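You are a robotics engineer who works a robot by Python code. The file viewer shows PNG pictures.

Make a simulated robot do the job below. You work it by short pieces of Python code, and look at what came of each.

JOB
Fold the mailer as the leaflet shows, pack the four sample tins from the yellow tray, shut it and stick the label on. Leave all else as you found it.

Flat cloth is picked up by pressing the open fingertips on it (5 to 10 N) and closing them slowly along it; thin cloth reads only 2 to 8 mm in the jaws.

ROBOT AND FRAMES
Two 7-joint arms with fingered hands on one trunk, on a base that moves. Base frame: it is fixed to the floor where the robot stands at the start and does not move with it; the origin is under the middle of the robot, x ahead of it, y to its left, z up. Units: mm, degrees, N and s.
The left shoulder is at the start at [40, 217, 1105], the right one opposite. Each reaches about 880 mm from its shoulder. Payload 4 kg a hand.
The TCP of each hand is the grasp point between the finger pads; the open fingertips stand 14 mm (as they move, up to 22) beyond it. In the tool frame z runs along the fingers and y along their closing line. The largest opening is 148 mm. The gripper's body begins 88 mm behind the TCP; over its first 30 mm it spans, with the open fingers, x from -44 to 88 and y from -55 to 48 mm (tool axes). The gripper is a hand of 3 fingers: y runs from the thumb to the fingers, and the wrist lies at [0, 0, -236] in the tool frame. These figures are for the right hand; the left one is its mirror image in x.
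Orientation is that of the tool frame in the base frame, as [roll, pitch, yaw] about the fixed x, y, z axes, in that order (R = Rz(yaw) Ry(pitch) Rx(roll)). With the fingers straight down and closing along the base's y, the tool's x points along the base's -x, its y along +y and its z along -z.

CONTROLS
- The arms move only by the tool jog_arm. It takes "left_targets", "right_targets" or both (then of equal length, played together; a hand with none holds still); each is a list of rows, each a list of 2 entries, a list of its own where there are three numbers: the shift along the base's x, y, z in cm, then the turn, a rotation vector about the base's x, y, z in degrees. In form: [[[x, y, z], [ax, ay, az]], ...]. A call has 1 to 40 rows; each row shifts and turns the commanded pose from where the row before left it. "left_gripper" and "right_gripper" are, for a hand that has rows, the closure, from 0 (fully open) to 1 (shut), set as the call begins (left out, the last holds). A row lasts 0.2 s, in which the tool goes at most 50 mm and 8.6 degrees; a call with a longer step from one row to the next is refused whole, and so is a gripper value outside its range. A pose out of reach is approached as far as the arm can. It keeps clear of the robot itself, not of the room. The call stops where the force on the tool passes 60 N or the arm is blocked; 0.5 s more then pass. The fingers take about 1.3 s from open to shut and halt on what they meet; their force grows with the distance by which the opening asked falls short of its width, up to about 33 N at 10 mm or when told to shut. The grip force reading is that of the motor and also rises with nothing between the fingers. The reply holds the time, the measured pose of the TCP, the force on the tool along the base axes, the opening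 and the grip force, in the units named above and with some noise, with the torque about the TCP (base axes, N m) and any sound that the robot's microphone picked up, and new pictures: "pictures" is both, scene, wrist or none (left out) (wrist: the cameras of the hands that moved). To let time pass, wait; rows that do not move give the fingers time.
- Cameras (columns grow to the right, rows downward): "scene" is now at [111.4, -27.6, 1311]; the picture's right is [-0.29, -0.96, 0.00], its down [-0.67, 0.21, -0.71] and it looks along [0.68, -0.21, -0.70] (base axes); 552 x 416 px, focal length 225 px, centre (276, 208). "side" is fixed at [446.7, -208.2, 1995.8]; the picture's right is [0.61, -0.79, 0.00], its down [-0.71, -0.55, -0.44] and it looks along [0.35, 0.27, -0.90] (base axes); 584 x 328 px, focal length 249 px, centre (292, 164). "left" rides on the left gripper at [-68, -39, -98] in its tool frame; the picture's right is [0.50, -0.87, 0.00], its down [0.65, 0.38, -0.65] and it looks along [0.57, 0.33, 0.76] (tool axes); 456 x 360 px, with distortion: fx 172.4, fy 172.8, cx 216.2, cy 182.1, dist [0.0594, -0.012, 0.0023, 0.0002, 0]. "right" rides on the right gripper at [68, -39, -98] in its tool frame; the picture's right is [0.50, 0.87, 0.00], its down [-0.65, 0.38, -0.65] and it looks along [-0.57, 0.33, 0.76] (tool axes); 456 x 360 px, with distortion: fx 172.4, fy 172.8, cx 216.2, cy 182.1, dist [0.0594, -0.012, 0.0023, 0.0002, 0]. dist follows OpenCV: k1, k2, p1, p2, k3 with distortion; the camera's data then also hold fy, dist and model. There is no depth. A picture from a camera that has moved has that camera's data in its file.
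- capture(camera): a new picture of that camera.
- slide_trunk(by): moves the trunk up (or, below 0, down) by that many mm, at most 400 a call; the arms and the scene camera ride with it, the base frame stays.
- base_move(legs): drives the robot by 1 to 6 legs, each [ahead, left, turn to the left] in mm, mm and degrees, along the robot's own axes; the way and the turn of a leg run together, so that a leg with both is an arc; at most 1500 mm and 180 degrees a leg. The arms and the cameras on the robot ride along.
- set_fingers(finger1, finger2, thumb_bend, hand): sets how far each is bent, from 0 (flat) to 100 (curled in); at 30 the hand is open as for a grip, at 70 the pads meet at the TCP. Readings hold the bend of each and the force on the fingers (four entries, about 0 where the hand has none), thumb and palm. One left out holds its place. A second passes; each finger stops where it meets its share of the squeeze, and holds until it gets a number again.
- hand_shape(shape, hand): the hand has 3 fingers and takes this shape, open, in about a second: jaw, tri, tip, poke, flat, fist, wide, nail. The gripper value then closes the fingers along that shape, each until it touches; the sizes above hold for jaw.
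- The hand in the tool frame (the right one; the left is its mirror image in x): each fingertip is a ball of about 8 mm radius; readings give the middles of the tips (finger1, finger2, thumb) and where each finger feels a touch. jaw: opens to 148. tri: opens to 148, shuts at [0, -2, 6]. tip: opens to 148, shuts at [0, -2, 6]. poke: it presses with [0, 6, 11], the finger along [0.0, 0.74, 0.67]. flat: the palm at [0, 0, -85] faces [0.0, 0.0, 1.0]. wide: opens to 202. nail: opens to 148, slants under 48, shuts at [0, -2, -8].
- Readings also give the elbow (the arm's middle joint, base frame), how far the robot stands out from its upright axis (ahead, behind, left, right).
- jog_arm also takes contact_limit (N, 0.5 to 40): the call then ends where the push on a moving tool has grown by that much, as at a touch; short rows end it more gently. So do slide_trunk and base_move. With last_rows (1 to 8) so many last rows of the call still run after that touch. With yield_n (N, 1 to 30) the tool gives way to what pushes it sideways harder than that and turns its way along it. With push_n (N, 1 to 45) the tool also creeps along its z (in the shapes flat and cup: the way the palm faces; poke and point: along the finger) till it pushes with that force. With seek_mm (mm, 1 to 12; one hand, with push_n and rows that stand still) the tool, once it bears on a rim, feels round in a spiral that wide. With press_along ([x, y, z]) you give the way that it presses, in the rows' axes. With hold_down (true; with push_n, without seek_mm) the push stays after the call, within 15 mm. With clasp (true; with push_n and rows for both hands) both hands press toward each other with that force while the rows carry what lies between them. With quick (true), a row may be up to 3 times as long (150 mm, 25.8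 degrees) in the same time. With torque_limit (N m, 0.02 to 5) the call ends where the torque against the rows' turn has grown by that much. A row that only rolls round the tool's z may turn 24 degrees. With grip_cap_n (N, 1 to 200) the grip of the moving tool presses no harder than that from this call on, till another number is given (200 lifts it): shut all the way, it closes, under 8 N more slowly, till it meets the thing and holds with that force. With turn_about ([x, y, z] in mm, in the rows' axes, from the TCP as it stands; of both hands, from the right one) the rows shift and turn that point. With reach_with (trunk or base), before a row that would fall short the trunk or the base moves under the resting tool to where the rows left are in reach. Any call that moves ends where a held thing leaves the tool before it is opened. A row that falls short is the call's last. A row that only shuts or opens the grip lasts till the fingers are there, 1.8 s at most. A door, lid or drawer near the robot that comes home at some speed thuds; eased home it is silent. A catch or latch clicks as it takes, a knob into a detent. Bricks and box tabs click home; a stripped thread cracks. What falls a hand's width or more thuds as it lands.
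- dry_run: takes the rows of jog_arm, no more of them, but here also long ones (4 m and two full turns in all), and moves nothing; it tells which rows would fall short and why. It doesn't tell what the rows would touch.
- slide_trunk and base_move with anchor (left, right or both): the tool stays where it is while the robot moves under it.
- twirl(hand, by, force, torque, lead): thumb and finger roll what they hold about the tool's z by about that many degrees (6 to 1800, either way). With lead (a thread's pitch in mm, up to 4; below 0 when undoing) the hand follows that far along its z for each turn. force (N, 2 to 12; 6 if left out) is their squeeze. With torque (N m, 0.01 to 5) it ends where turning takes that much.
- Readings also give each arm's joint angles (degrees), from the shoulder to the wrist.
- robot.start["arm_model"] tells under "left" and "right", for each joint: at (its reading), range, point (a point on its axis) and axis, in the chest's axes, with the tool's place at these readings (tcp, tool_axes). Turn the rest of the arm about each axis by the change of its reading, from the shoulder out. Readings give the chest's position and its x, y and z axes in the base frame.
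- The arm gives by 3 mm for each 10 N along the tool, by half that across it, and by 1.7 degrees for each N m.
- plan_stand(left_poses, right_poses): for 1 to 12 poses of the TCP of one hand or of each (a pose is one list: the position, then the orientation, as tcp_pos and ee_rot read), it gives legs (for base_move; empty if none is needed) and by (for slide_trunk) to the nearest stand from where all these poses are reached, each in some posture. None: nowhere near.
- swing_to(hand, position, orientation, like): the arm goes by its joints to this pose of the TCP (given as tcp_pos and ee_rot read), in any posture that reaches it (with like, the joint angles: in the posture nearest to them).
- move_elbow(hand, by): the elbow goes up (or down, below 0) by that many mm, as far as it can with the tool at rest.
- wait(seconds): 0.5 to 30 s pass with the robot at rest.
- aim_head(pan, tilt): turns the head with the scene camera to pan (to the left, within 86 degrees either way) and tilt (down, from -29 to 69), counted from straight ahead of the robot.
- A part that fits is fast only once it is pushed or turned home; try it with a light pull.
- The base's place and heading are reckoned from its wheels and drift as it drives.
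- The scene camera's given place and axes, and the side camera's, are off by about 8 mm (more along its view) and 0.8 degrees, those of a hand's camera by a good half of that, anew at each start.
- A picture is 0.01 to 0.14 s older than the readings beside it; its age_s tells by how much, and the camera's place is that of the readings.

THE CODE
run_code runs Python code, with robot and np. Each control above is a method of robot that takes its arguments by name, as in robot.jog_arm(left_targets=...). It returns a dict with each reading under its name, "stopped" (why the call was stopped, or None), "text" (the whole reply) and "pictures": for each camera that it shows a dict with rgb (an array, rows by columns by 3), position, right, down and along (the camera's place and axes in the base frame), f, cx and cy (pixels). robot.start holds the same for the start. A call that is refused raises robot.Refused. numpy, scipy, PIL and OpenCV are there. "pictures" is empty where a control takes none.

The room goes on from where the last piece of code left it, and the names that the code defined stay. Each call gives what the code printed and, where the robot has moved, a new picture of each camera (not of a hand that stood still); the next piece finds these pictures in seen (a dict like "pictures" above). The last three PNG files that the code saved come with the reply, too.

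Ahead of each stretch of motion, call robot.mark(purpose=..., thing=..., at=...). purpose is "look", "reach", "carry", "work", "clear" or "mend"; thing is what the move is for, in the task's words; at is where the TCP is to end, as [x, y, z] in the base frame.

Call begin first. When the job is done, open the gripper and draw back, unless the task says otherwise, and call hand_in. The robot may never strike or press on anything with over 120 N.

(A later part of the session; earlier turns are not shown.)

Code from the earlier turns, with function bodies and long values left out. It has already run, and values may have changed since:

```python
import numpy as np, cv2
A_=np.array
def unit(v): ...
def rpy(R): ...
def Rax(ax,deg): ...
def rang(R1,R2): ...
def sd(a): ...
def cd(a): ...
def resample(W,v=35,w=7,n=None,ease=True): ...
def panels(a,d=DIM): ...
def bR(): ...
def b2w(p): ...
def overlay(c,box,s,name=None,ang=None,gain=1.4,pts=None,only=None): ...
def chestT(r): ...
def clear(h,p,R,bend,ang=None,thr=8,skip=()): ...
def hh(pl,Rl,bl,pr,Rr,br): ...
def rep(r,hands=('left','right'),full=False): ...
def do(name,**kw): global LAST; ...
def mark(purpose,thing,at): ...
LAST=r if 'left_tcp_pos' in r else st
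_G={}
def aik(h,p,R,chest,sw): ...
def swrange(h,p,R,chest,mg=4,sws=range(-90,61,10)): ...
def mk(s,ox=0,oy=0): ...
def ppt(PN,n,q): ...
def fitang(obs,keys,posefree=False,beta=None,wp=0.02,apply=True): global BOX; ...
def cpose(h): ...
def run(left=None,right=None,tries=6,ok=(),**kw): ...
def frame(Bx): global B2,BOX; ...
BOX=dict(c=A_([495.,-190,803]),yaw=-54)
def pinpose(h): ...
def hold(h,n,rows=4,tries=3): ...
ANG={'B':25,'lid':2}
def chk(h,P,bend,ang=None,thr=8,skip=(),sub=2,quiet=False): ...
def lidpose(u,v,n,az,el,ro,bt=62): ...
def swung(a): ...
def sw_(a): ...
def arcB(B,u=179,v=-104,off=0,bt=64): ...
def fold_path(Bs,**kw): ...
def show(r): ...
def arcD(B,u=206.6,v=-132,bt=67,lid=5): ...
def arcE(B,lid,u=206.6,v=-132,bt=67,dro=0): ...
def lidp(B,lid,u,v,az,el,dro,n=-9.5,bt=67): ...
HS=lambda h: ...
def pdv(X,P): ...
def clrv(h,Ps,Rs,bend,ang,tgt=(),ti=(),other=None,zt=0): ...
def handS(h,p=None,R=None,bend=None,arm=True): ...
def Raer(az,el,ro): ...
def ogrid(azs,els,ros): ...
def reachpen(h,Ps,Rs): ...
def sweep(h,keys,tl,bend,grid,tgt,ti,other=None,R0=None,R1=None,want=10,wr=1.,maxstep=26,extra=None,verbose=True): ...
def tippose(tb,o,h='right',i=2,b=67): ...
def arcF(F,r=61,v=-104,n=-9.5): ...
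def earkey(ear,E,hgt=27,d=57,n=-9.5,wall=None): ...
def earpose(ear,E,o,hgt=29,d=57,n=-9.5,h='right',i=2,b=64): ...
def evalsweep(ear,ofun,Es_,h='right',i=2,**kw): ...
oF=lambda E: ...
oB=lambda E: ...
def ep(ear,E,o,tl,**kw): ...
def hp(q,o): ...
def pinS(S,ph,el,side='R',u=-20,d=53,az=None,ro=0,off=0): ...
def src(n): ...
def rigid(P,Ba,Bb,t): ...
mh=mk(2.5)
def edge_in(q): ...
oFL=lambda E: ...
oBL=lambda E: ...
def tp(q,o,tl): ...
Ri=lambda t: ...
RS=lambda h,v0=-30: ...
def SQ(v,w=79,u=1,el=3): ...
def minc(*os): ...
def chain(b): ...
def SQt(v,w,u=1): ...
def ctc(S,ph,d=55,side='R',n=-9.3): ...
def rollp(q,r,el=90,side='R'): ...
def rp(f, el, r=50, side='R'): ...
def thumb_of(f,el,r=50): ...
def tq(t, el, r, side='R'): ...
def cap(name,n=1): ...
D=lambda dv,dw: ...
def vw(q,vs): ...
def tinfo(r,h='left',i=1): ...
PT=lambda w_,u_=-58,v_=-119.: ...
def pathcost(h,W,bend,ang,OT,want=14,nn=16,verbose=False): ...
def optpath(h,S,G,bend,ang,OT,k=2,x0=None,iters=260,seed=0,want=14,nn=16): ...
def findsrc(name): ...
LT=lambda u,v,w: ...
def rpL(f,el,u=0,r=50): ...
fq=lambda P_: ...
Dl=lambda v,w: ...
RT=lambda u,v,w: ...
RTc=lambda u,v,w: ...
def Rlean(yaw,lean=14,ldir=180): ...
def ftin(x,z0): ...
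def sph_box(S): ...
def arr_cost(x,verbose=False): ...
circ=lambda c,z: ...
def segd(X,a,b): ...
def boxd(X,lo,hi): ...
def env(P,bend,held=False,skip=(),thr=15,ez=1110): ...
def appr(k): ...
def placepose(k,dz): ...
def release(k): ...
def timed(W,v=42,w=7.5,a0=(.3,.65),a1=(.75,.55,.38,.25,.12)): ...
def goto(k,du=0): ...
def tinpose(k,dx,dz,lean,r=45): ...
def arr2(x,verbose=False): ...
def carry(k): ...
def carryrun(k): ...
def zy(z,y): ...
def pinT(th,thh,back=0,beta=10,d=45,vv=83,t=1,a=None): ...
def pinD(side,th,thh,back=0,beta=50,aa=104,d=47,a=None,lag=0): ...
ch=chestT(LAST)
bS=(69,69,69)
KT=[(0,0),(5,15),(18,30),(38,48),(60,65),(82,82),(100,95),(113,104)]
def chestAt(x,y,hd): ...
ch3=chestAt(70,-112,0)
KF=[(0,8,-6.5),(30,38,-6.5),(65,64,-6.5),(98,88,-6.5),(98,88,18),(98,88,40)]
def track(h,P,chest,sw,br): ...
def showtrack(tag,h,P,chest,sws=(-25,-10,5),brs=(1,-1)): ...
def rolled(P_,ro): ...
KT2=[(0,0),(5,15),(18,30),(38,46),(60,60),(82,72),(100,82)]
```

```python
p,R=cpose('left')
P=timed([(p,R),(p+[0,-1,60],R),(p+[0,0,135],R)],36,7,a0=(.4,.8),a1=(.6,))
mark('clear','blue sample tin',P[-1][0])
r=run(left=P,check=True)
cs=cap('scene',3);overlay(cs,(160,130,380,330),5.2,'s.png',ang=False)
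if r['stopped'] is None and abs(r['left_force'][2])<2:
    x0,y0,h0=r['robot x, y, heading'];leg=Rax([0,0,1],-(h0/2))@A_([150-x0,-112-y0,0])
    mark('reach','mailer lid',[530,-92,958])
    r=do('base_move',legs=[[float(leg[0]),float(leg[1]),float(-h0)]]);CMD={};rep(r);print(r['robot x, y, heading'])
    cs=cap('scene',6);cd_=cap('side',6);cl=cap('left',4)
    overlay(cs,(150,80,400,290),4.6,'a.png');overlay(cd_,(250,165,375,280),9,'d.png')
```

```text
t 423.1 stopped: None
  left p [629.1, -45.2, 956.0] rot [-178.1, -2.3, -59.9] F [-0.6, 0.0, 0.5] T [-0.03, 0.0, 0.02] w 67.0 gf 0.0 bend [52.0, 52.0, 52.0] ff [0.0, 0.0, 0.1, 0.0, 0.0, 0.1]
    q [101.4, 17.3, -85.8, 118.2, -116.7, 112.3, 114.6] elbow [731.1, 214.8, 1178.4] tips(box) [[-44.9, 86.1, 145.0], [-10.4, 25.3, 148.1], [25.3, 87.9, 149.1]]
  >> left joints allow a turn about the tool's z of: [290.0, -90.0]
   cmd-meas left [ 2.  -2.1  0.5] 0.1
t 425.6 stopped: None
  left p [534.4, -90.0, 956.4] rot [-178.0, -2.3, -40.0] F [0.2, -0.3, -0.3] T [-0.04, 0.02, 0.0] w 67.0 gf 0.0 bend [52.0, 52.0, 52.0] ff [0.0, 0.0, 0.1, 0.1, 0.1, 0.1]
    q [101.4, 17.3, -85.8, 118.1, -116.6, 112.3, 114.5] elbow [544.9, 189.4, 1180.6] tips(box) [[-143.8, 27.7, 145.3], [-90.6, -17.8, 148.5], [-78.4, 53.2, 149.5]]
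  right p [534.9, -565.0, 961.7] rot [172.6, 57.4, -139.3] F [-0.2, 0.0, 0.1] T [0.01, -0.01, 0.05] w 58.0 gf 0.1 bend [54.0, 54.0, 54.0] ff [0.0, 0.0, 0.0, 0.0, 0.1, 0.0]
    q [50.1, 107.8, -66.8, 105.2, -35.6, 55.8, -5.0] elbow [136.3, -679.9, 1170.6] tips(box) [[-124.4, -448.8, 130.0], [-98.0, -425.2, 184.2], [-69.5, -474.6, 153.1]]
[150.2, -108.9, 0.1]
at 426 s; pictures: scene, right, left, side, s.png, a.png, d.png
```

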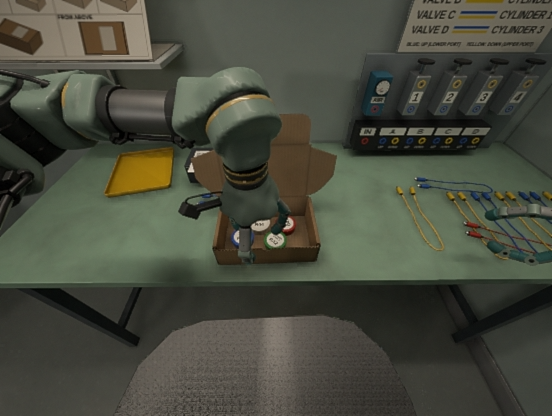

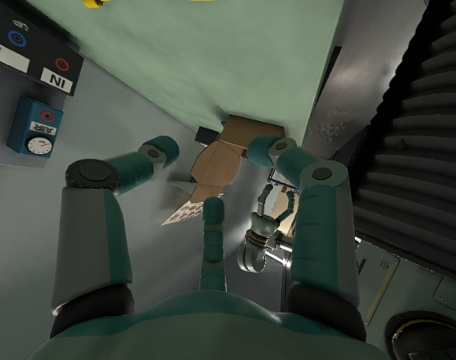

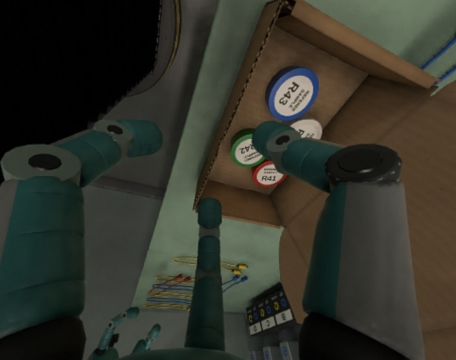

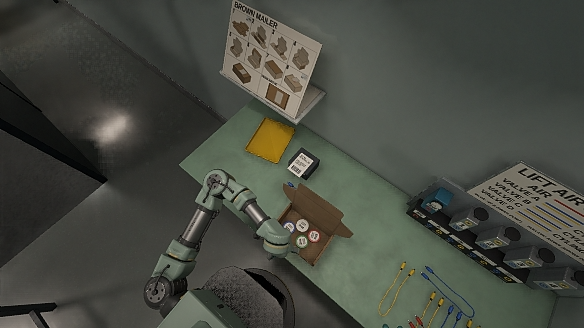

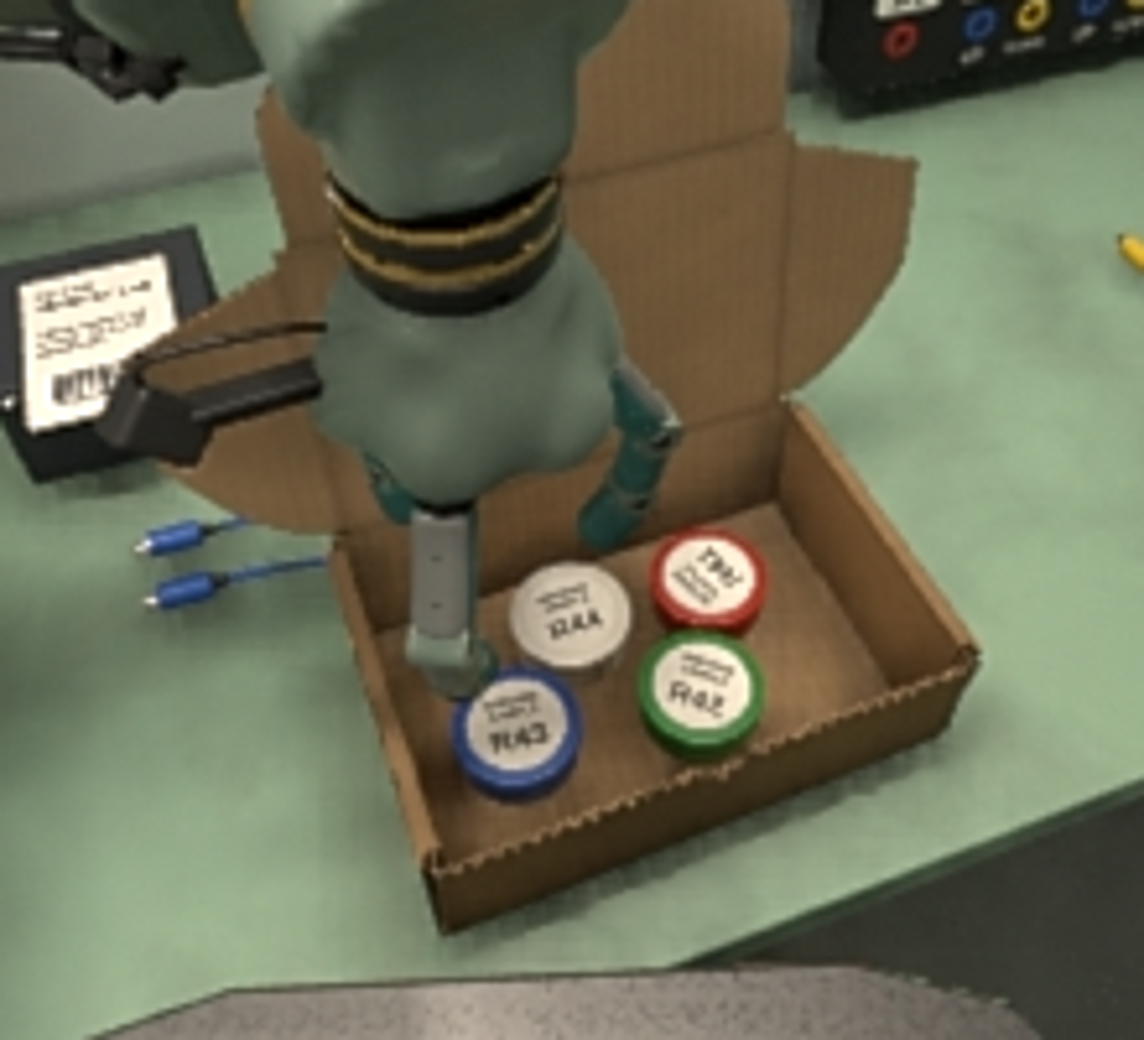

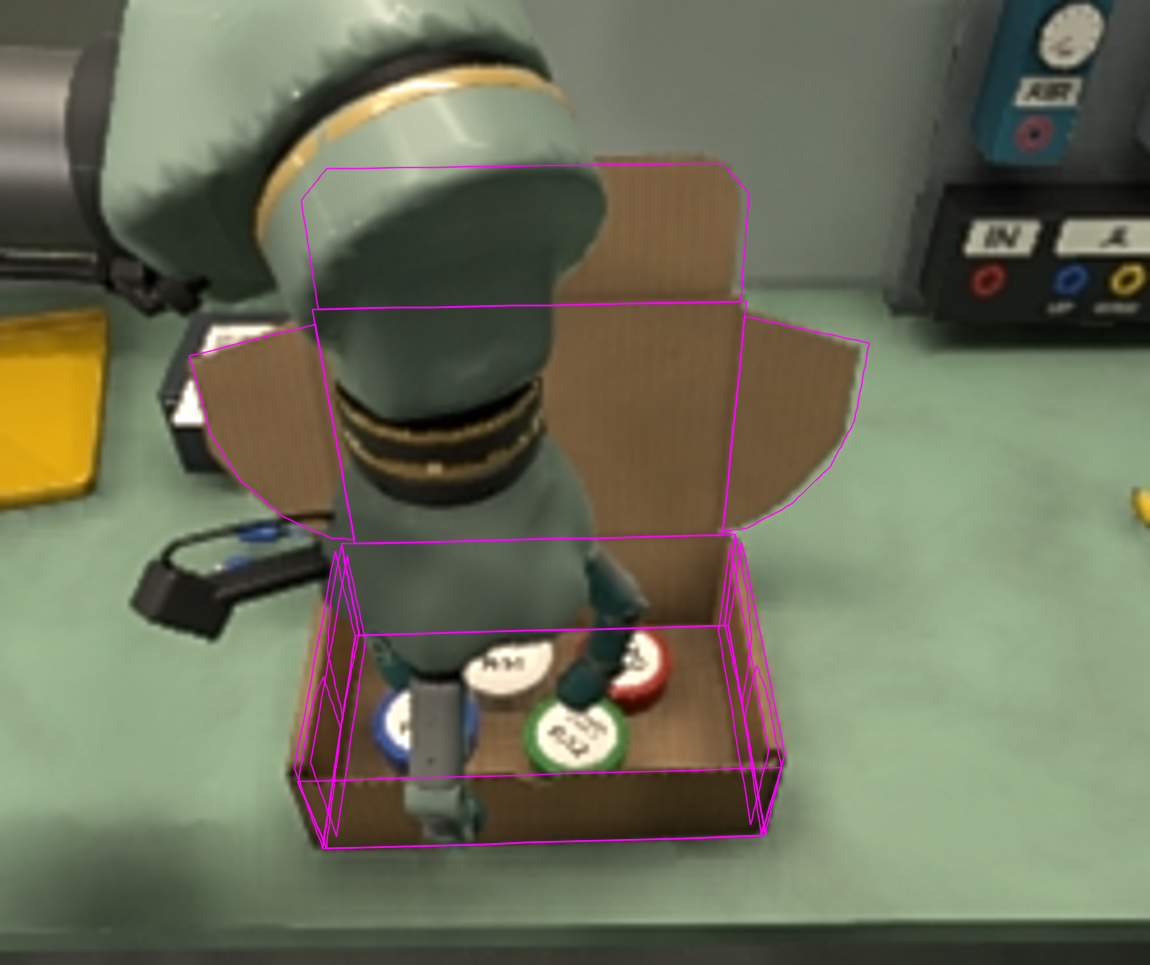

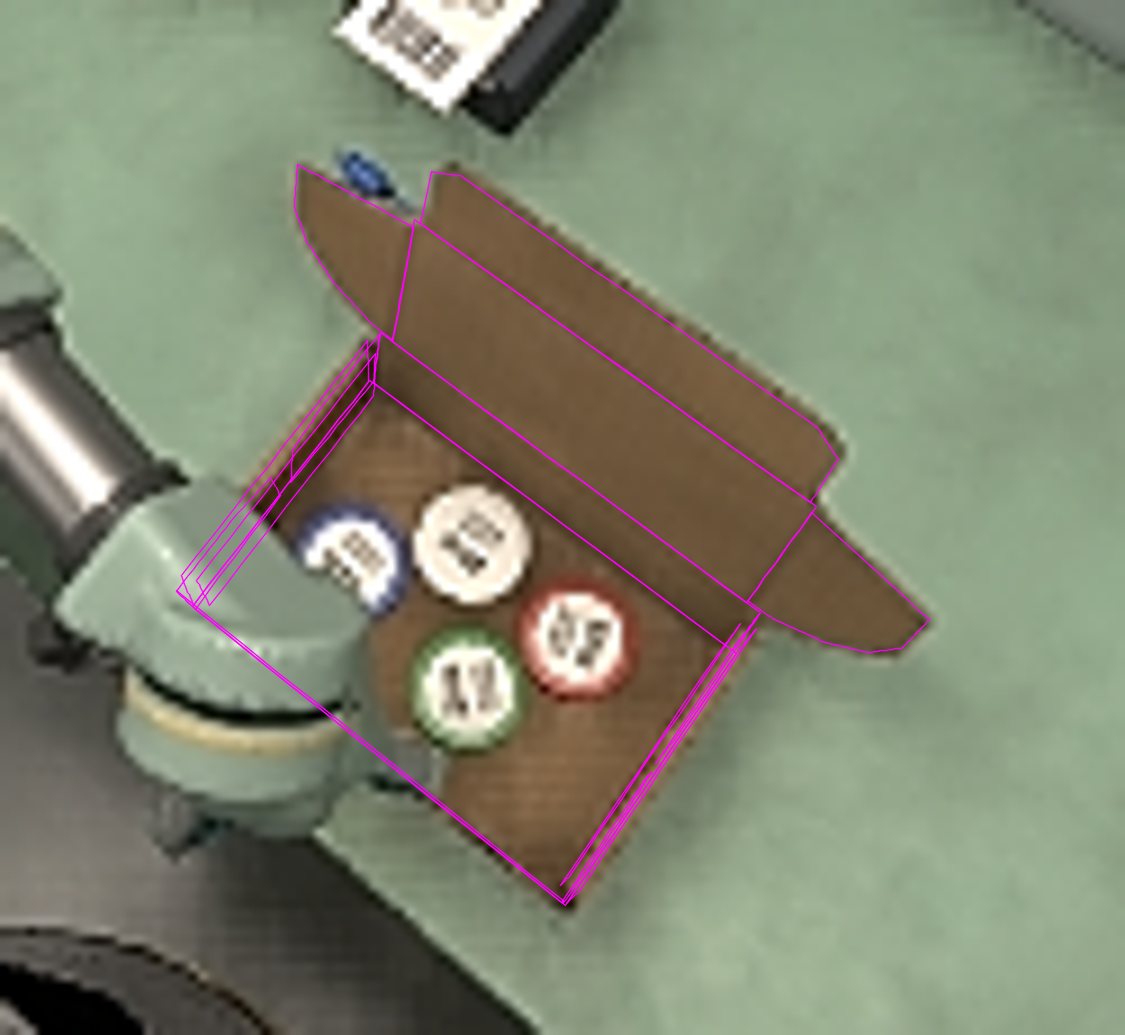

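```python
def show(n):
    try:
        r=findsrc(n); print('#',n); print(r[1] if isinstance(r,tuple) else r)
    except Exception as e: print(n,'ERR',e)
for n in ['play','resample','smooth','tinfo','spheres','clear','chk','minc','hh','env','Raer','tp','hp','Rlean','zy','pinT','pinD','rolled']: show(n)
```

```text
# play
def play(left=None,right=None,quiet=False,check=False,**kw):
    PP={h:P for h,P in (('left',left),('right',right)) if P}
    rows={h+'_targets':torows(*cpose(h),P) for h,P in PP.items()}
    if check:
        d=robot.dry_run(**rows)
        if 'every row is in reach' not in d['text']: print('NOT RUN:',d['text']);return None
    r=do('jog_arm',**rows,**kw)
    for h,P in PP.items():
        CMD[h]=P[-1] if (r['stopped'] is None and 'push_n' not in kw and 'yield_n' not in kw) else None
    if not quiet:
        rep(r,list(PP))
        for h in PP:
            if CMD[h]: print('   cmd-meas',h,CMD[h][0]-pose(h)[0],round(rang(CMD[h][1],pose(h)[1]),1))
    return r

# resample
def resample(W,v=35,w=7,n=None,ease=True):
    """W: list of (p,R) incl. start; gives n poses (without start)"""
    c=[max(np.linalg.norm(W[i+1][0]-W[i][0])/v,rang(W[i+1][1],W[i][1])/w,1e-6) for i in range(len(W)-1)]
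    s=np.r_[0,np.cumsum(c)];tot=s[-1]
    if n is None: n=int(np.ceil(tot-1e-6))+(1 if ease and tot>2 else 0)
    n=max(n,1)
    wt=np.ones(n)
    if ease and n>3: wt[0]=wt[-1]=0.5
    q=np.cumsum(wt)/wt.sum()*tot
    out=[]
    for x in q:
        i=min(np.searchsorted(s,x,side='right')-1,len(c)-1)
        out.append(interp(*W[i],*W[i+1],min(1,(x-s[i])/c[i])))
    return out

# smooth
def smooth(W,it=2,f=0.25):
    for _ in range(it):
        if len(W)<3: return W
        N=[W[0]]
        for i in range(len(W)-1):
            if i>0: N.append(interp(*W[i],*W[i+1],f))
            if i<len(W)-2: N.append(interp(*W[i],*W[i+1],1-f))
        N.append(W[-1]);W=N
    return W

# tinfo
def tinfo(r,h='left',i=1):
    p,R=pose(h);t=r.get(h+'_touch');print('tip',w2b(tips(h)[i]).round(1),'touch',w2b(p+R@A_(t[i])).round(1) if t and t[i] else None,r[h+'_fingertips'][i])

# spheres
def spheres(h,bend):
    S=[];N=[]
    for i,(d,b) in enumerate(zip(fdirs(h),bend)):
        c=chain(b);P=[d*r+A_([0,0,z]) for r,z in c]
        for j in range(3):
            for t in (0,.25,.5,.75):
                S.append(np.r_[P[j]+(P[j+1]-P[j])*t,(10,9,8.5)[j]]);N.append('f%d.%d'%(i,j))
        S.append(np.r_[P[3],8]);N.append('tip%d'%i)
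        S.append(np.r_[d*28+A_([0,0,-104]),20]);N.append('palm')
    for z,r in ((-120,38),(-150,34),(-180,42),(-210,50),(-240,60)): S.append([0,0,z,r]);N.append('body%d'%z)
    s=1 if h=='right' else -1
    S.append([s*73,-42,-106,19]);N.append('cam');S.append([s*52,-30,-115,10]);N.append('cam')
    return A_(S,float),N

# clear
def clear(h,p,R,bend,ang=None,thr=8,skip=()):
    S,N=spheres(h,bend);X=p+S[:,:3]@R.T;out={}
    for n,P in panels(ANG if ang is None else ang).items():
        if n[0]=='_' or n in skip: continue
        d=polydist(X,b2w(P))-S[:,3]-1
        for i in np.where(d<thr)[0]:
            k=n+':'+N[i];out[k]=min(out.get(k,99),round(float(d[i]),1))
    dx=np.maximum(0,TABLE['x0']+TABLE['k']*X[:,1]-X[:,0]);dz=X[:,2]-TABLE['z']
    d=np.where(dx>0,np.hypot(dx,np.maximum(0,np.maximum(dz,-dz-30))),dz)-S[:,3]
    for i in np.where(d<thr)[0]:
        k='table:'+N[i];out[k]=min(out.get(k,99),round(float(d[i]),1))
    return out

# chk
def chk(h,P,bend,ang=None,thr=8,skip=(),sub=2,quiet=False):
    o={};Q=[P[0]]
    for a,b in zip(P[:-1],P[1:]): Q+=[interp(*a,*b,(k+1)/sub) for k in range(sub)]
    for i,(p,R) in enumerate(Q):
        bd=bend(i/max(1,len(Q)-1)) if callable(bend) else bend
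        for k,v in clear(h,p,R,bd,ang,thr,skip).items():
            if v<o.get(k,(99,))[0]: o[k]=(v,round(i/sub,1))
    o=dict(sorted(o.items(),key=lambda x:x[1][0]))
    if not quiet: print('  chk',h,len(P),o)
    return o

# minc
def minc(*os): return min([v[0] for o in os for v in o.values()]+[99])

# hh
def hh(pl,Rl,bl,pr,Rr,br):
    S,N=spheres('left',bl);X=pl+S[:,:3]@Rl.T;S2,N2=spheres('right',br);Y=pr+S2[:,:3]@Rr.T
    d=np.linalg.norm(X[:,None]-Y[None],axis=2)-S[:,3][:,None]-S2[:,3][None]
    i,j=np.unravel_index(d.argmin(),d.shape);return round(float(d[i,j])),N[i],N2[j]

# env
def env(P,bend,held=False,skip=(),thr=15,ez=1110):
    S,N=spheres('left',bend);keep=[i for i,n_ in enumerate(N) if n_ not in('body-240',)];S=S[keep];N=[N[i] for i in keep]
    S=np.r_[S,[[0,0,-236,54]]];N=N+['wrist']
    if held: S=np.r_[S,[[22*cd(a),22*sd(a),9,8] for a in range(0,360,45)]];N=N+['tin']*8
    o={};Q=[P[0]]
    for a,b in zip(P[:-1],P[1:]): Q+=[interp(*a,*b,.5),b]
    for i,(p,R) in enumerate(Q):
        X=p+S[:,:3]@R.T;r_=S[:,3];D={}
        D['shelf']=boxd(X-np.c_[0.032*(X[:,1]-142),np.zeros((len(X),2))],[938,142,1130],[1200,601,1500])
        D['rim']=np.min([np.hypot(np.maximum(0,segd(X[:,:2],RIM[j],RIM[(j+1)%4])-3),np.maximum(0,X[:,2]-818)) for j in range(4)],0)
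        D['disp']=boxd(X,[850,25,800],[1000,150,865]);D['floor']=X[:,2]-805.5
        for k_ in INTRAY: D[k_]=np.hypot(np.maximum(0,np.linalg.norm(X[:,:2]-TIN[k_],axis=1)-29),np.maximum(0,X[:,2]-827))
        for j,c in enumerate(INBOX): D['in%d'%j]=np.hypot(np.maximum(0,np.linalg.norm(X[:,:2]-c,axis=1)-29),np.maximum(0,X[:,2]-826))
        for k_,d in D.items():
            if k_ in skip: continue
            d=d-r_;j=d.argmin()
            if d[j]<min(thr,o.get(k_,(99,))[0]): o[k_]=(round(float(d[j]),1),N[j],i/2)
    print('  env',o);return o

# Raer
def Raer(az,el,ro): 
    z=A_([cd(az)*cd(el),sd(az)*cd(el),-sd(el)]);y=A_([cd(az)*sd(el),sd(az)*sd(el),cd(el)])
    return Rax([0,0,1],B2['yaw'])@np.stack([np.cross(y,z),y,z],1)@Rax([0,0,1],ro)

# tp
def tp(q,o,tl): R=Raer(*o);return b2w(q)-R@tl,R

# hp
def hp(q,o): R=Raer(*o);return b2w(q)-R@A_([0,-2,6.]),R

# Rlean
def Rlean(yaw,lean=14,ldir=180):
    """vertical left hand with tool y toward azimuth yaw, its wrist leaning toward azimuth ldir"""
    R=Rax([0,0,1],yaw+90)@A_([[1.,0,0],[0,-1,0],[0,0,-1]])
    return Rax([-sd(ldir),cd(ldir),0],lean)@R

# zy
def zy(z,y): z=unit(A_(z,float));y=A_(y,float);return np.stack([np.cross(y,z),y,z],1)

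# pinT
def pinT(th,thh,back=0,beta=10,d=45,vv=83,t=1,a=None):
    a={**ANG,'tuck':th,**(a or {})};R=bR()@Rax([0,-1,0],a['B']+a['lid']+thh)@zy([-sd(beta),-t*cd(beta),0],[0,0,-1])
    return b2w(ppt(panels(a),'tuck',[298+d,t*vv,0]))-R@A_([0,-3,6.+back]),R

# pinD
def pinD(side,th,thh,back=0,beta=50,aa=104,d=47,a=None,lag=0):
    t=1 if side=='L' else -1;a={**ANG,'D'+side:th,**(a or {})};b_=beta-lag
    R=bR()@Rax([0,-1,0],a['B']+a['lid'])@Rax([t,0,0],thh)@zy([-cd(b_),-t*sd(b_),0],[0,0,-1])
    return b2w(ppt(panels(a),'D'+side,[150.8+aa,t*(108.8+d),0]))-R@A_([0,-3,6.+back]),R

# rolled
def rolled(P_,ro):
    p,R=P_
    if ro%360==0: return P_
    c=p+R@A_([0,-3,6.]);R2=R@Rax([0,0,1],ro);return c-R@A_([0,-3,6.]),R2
at 426 s; pictures: none, as the robot has not moved
```

```python
cs=cap('scene',6);cd_=cap('side',6);cl=cap('left',4)
overlay(cs,(150,40,400,290),4.6,'s.png',only=['F','B','lid','tuck','DL','DR','SL','SR'])
overlay(cd_,(235,150,390,290),7,'d.png',only=['F','B','lid','tuck','DL','DR','SL','SR'])
overlay(cl,(0,0,456,360),2.5,'l.png',ang=False)
rep(LAST)
```

```text
t 425.6 stopped: None
  left p [534.4, -90.0, 956.4] rot [-178.0, -2.3, -40.0] F [0.2, -0.3, -0.3] T [-0.04, 0.02, 0.0] w 67.0 gf 0.0 bend [52.0, 52.0, 52.0] ff [0.0, 0.0, 0.1, 0.1, 0.1, 0.1]
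    q [101.4, 17.3, -85.8, 118.1, -116.6, 112.3, 114.5] elbow [544.9, 189.4, 1180.6] tips(box) [[-143.8, 27.7, 145.3], [-90.6, -17.8, 148.5], [-78.4, 53.2, 149.5]]
  right p [534.9, -565.0, 961.7] rot [172.6, 57.4, -139.3] F [-0.2, 0.0, 0.1] T [0.01, -0.01, 0.05] w 58.0 gf 0.1 bend [54.0, 54.0, 54.0] ff [0.0, 0.0, 0.0, 0.0, 0.1, 0.0]
    q [50.1, 107.8, -66.8, 105.2, -35.6, 55.8, -5.0] elbow [136.3, -679.9, 1170.6] tips(box) [[-124.4, -448.8, 130.0], [-98.0, -425.2, 184.2], [-69.5, -474.6, 153.1]]
at 426 s; pictures: s.png, d.png, l.png
```

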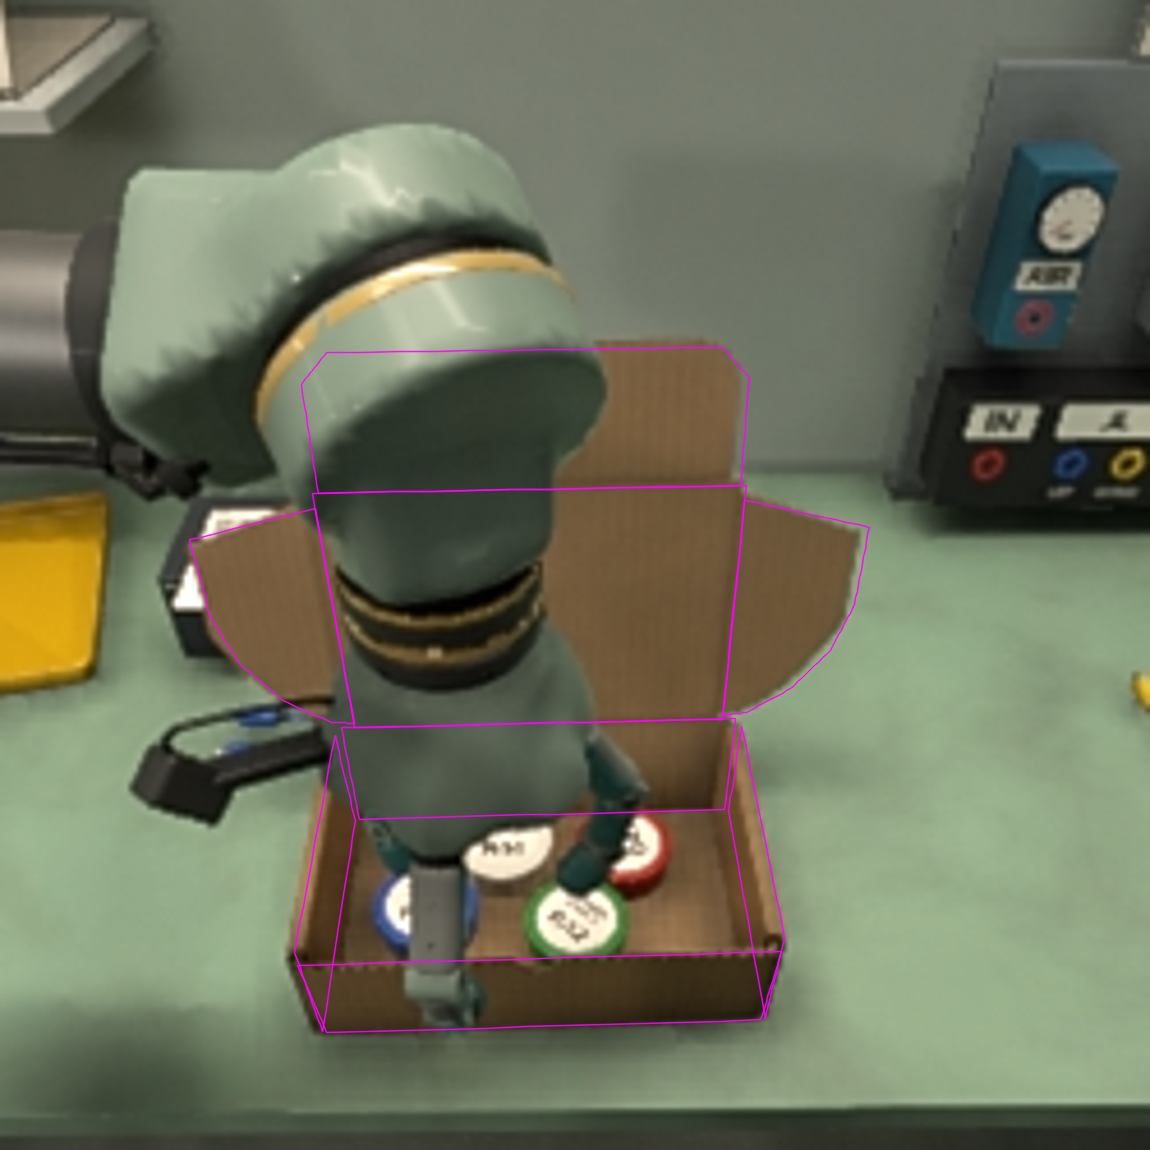

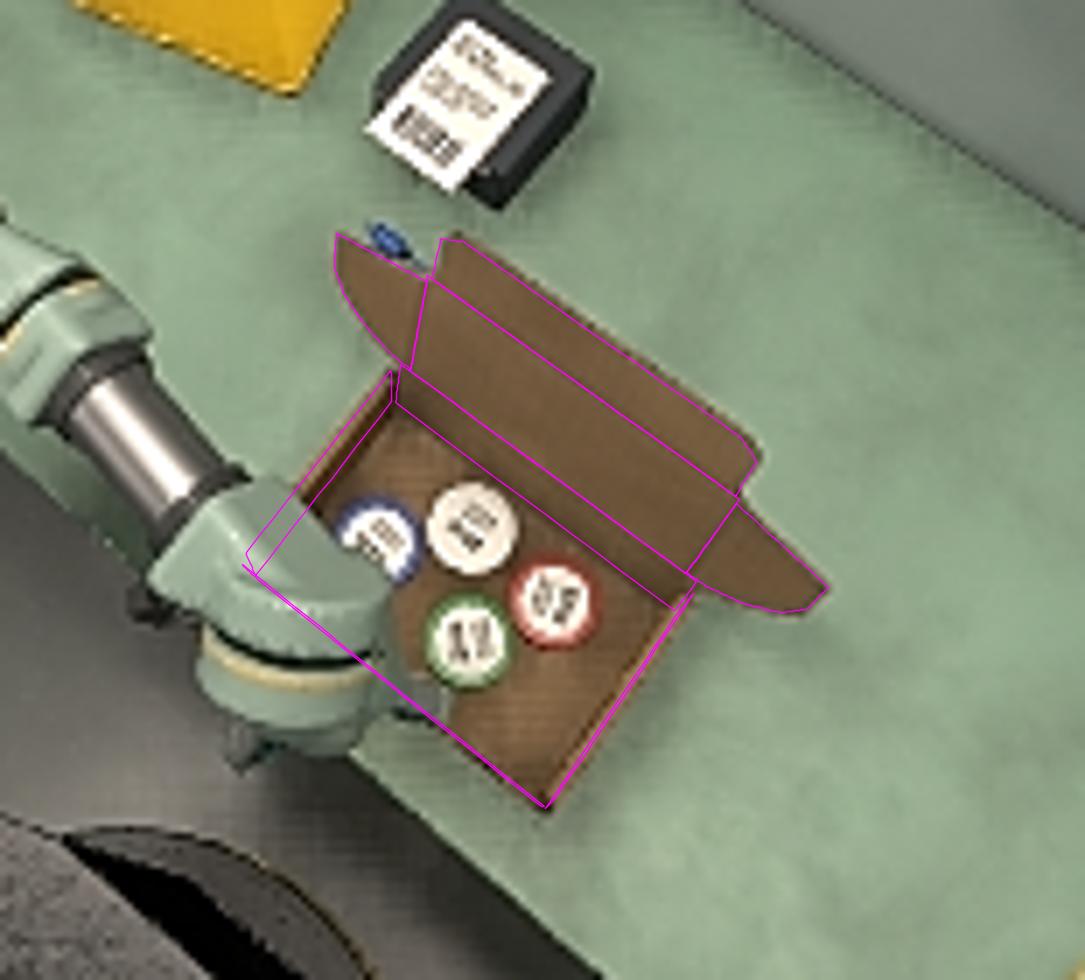

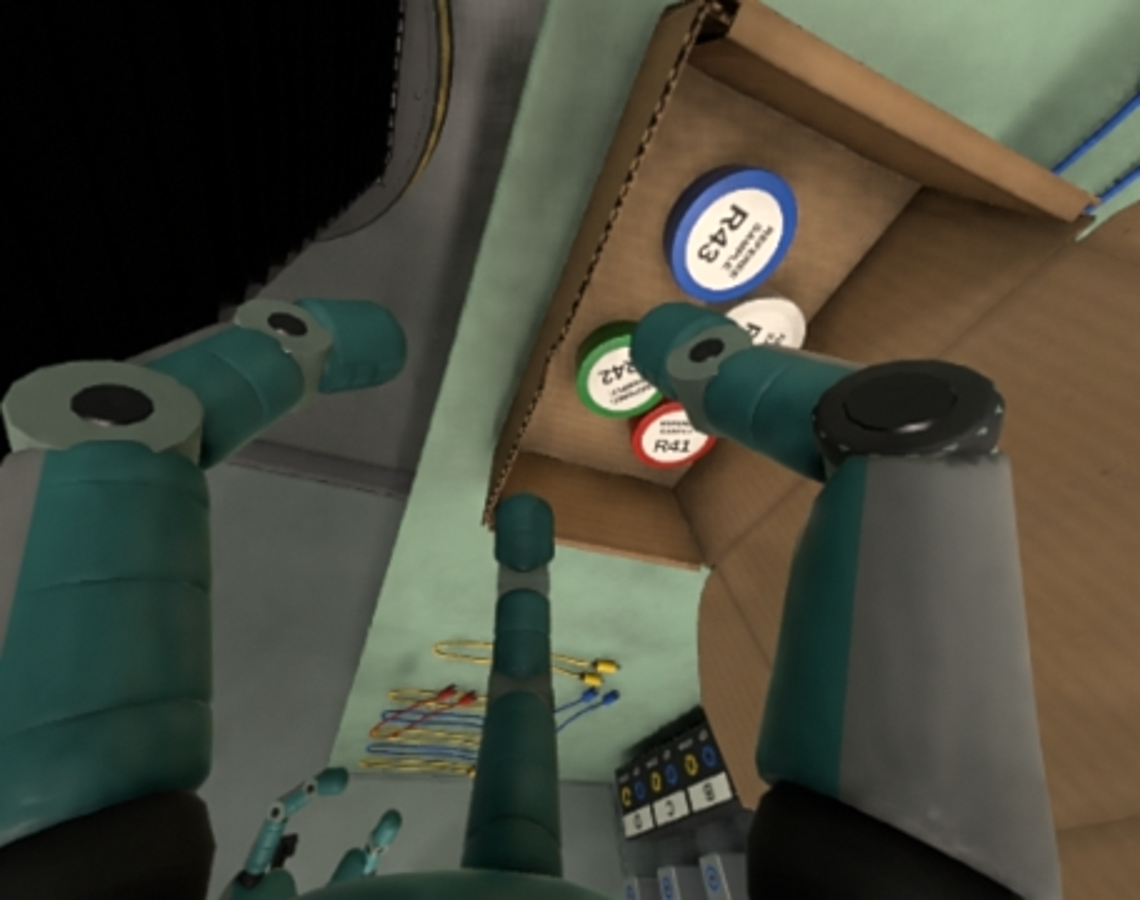

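```python
overlay(cs,(255,100,365,270),7,'s.png',ang=False,gain=1.6)
overlay(cd_,(270,170,365,275),11,'d.png',ang=False,gain=1.6)
ch=chestT(LAST)
for beta,ro in ((35,180),(25,180),(45,180),(15,-120)):
    P=[rolled(pinT(a,b_,beta=beta),ro) for a,b_ in KT2]
    showtrack('b%d ro%d'%(beta,ro),'left',P,ch,brs=(1,))
    for (a,b_),p in zip(KT2,P):
        o=clear('left',*p,[68]*3,{**ANG,'tuck':a},thr=12,skip=('tuck',))
        print('   ',a,p[0].round(),np.round(rpy(p[1])),o)
```

```text
b35 ro180 +  | m  22 j4 q5  -87>-118 q6  102>  34 q7    8>   8 | m  22 j4 q5  -70>-124 q6   93>  19 q7    6>  27 | m -12 j5 q5  -53>-176 q6   86>   8 q7    2>  90
    0 [ 748.  -25. 1071.] [169. -54. -81.] {}
    5 [ 743.  -25. 1072.] [-165.  -54. -102.] {}
    18 [ 731.  -25. 1072.] [-143.  -49. -120.] {}
    38 [ 716.  -25. 1066.] [-125.  -39. -133.] {}
    60 [ 702.  -25. 1055.] [-113.  -29. -139.] {}
    82 [ 693.  -24. 1039.] [-105.  -20. -143.] {}
    100 [ 691.  -24. 1024.] [ -98.  -12. -145.] {}
b25 ro180 +  | m  31 j4 q5  -76> -83 q6   93>  34 q7    8> -27 | m  31 j4 q5  -59> -59 q6   85>  19 q7    4> -37 | m  31 j4 q5  -42>   0 q6   79>  12 q7   -1> -89
    0 [ 747.  -24. 1070.] [165. -64. -77.] {}
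    5 [ 743.  -24. 1071.] [-161.  -64. -108.] {}
    18 [ 732.  -24. 1071.] [-134.  -56. -131.] {}
    38 [ 716.  -24. 1066.] [-117.  -44. -144.] {}
    60 [ 702.  -24. 1054.] [-107.  -33. -150.] {}
    82 [ 694.  -24. 1038.] [-101.  -22. -153.] {}
    100 [ 692.  -24. 1024.] [ -96.  -13. -155.] {}
b45 ro180 +  | m  14 j5 q5  -99>-149 q6  112>  45 q7    6>  31 | m   2 j5 q5  -82>-161 q6  102>  35 q7    6>  55 | m -18 j5 q5  -65>-182 q6   94>  30 q7    3>  86
    0 [ 748.  -26. 1072.] [171. -45. -84.] {}
    5 [ 743.  -26. 1073.] [-168.  -44.  -99.] {}
    18 [ 731.  -25. 1073.] [-148.  -40. -112.] {}
    38 [ 715.  -25. 1067.] [-131.  -33. -123.] {}
    60 [ 701.  -25. 1055.] [-118.  -25. -129.] {}
    82 [ 693.  -25. 1039.] [-108.  -17. -133.] {}
    100 [ 691.  -25. 1024.] [-100.  -10. -135.] {}
b15 ro-120 +  | m  41 j4 q5  -65> -60 q6   85>  44 q7  -53>-114 | m  41 j4 q5  -48> -35 q6   78>  35 q7  -59>-130 | m  16 j7 q5  -31>  -4 q6   75>  32 q7  -68>-155
    0 [ 747.  -24. 1069.] [-108.  -35. -171.] {}
    5 [ 743.  -24. 1070.] [-106.  -20. -173.] {}
    18 [ 732.  -24. 1070.] [-104.   -6. -173.] {}
    38 [ 717.  -24. 1065.] [-102.   10. -173.] {}
    60 [ 703.  -24. 1053.] [-100.   24. -172.] {}
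    82 [ 695.  -24. 1038.] [ -98.   36. -171.] {}
    100 [ 693.  -24. 1024.] [ -95.   46. -170.] {}
at 426 s; pictures: s.png, d.png
```

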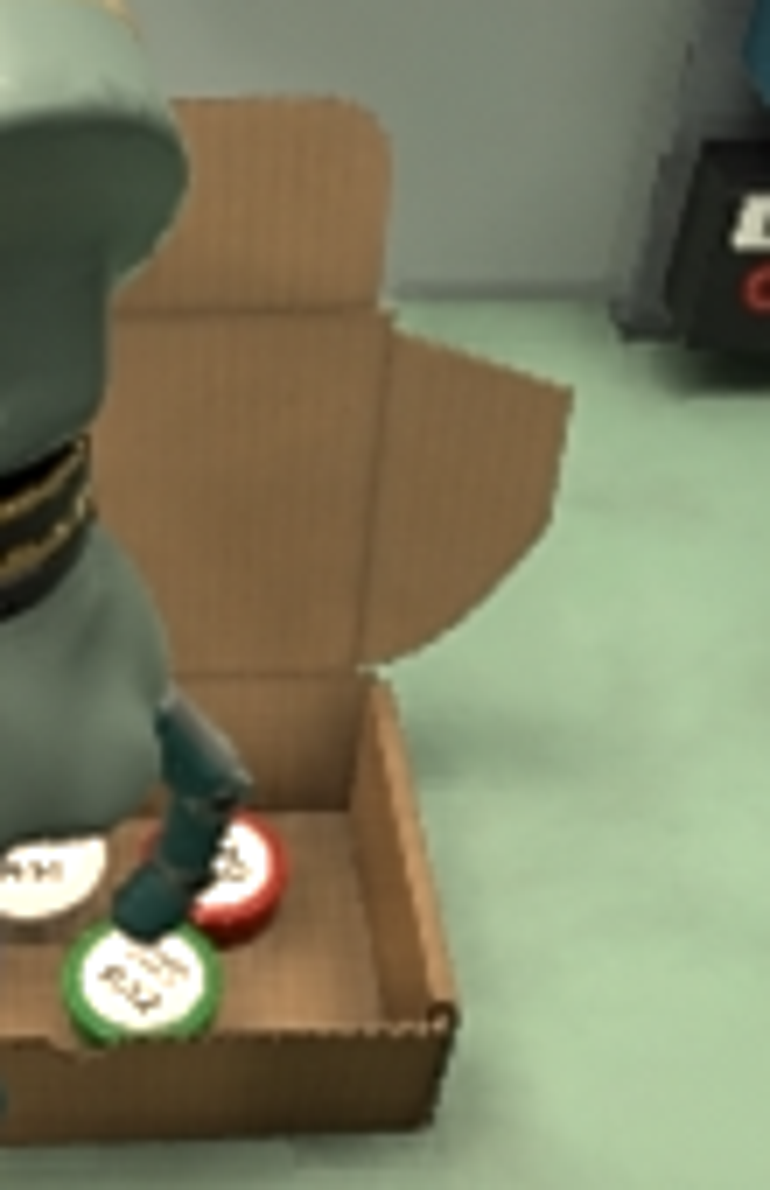

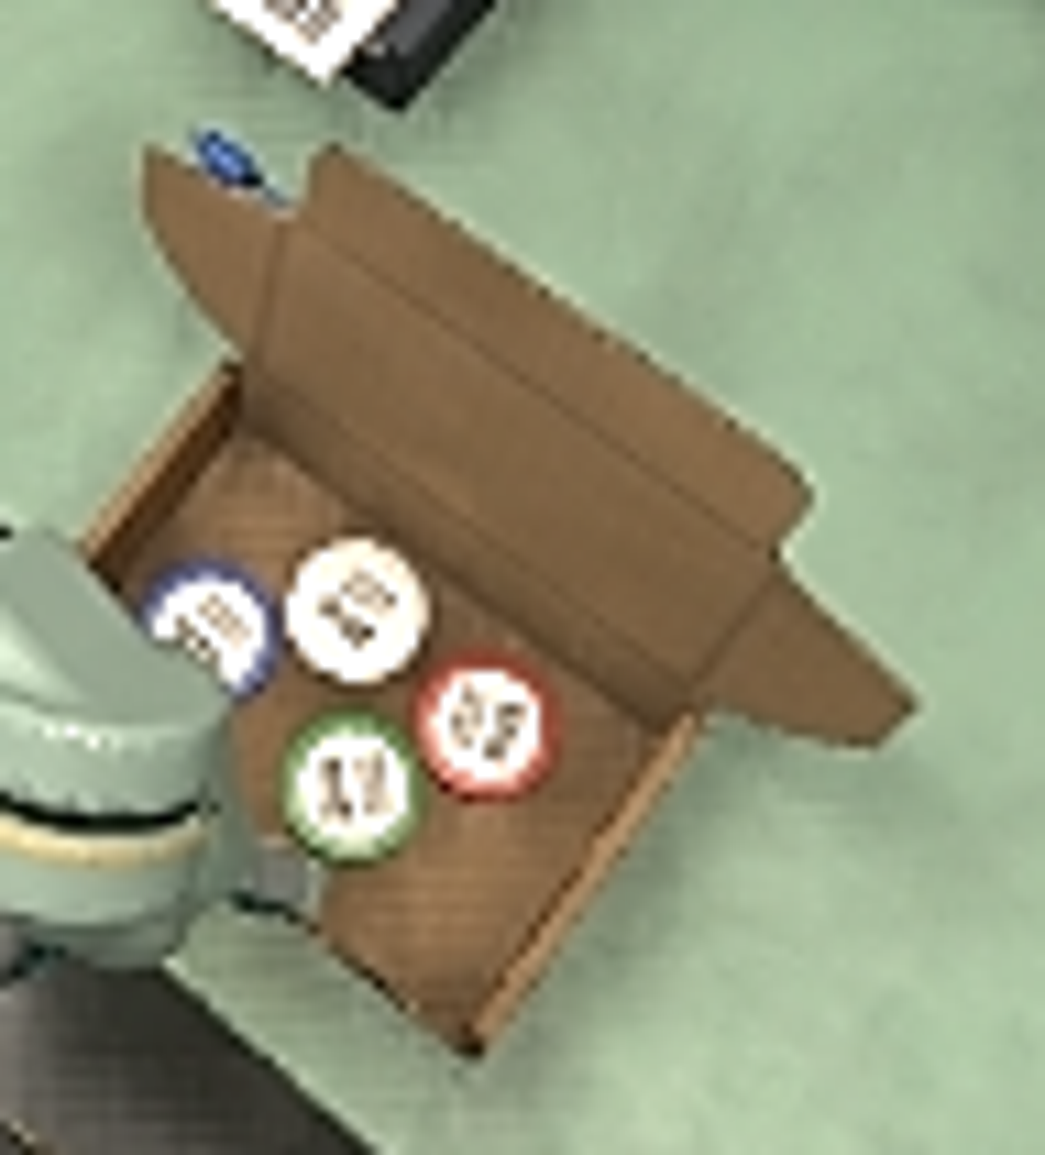

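```python
ms=mk(7,255,100);md=mk(11,270,170)
obs=[(cs,ms,{'Lf_R':(390,313),'Df_R':(572,392),'St_BR':(387,680),'Ft_R':(455,1020),'C_FR':(428,1125)}),
     (cd_,md,{'Lf_L':(283,215),'Df_L':(147,148),'Lf_R':(778,553),'Df_R':(918,707),'St_BR':(703,718),'St_BL':(228,366),'Ft_R':(468,1052)})]
x=fitang(obs,['B','lid','DR','DL','F'],posefree=True,apply=False)
overlay(cl,(0,0,456,360),2.5,'l.png',only=['F','B','lid','tuck','DL','DR','SL','SR','IL','IR'])
```

```text
{'B': 93.6, 'lid': -15.3, 'DR': 3.9, 'DL': -2.1, 'F': 85.1} dpose [0.4 0.4 0.8 0. ] rms 0.51
at 426 s; pictures: l.png
```

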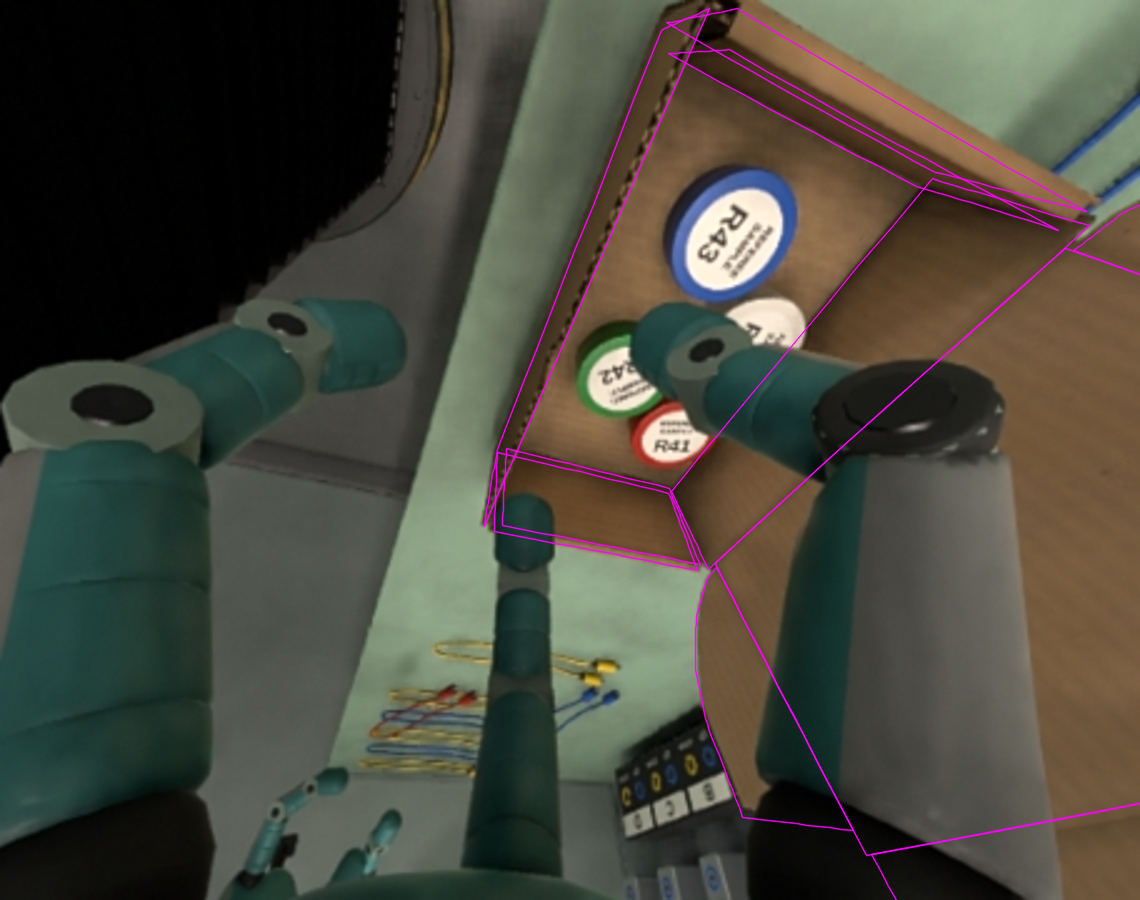

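```python
obs2=obs+[(cl,mh,{'St_BL':(1096,205),'Ft_R':(484,523),'St_BR':(701,568),'Df_R':(750,808)})]
x=fitang(obs2,['B','DR','DL','F'],posefree=True,apply=True);frame(BOX);print(BOX,ANG)
overlay(cs,(150,40,400,290),4.6,'s.png',only=['F','B','lid','tuck','DL','DR','SL','SR'])
overlay(cd_,(270,170,365,275),11,'d.png',only=['F','B','lid','tuck','DL','DR','SL','SR'])
BT=30
PT=lambda a,b_,back=0,**k: rolled(pinT(a,b_,back=back,beta=BT,**k),180)
p0,R0=cpose('left');g=PT(0,0);pre=PT(0,0,55)
print(g[0],rpy(g[1]),pre[0],rang(R0,g[1]))
```

```text
{'B': 84.9, 'DR': 0.5, 'DL': 1.0, 'F': 83.8} dpose [1.3 1.7 0.4 0. ] rms 0.64
{'c': array([ 640.2, -110.2,  803. ]), 'yaw': np.float64(-0.02285160960708177)} {'B': 84.9, 'lid': -1.5, 'F': 83.8, 'FL': 90, 'BR': 90, 'BL': 90, 'FR': 90, 'SR': 90, 'IR': 180, 'DR': 0.5, 'DL': 1.0, 'SL': 90, 'IL': 180, 'tuck': 0}
[ 748.6  -22.1 1070.8] [167.  -59.3 -78.8] [ 751.7   25.5 1098.1] 73.84219373449089
at 426 s; pictures: s.png, d.png
```

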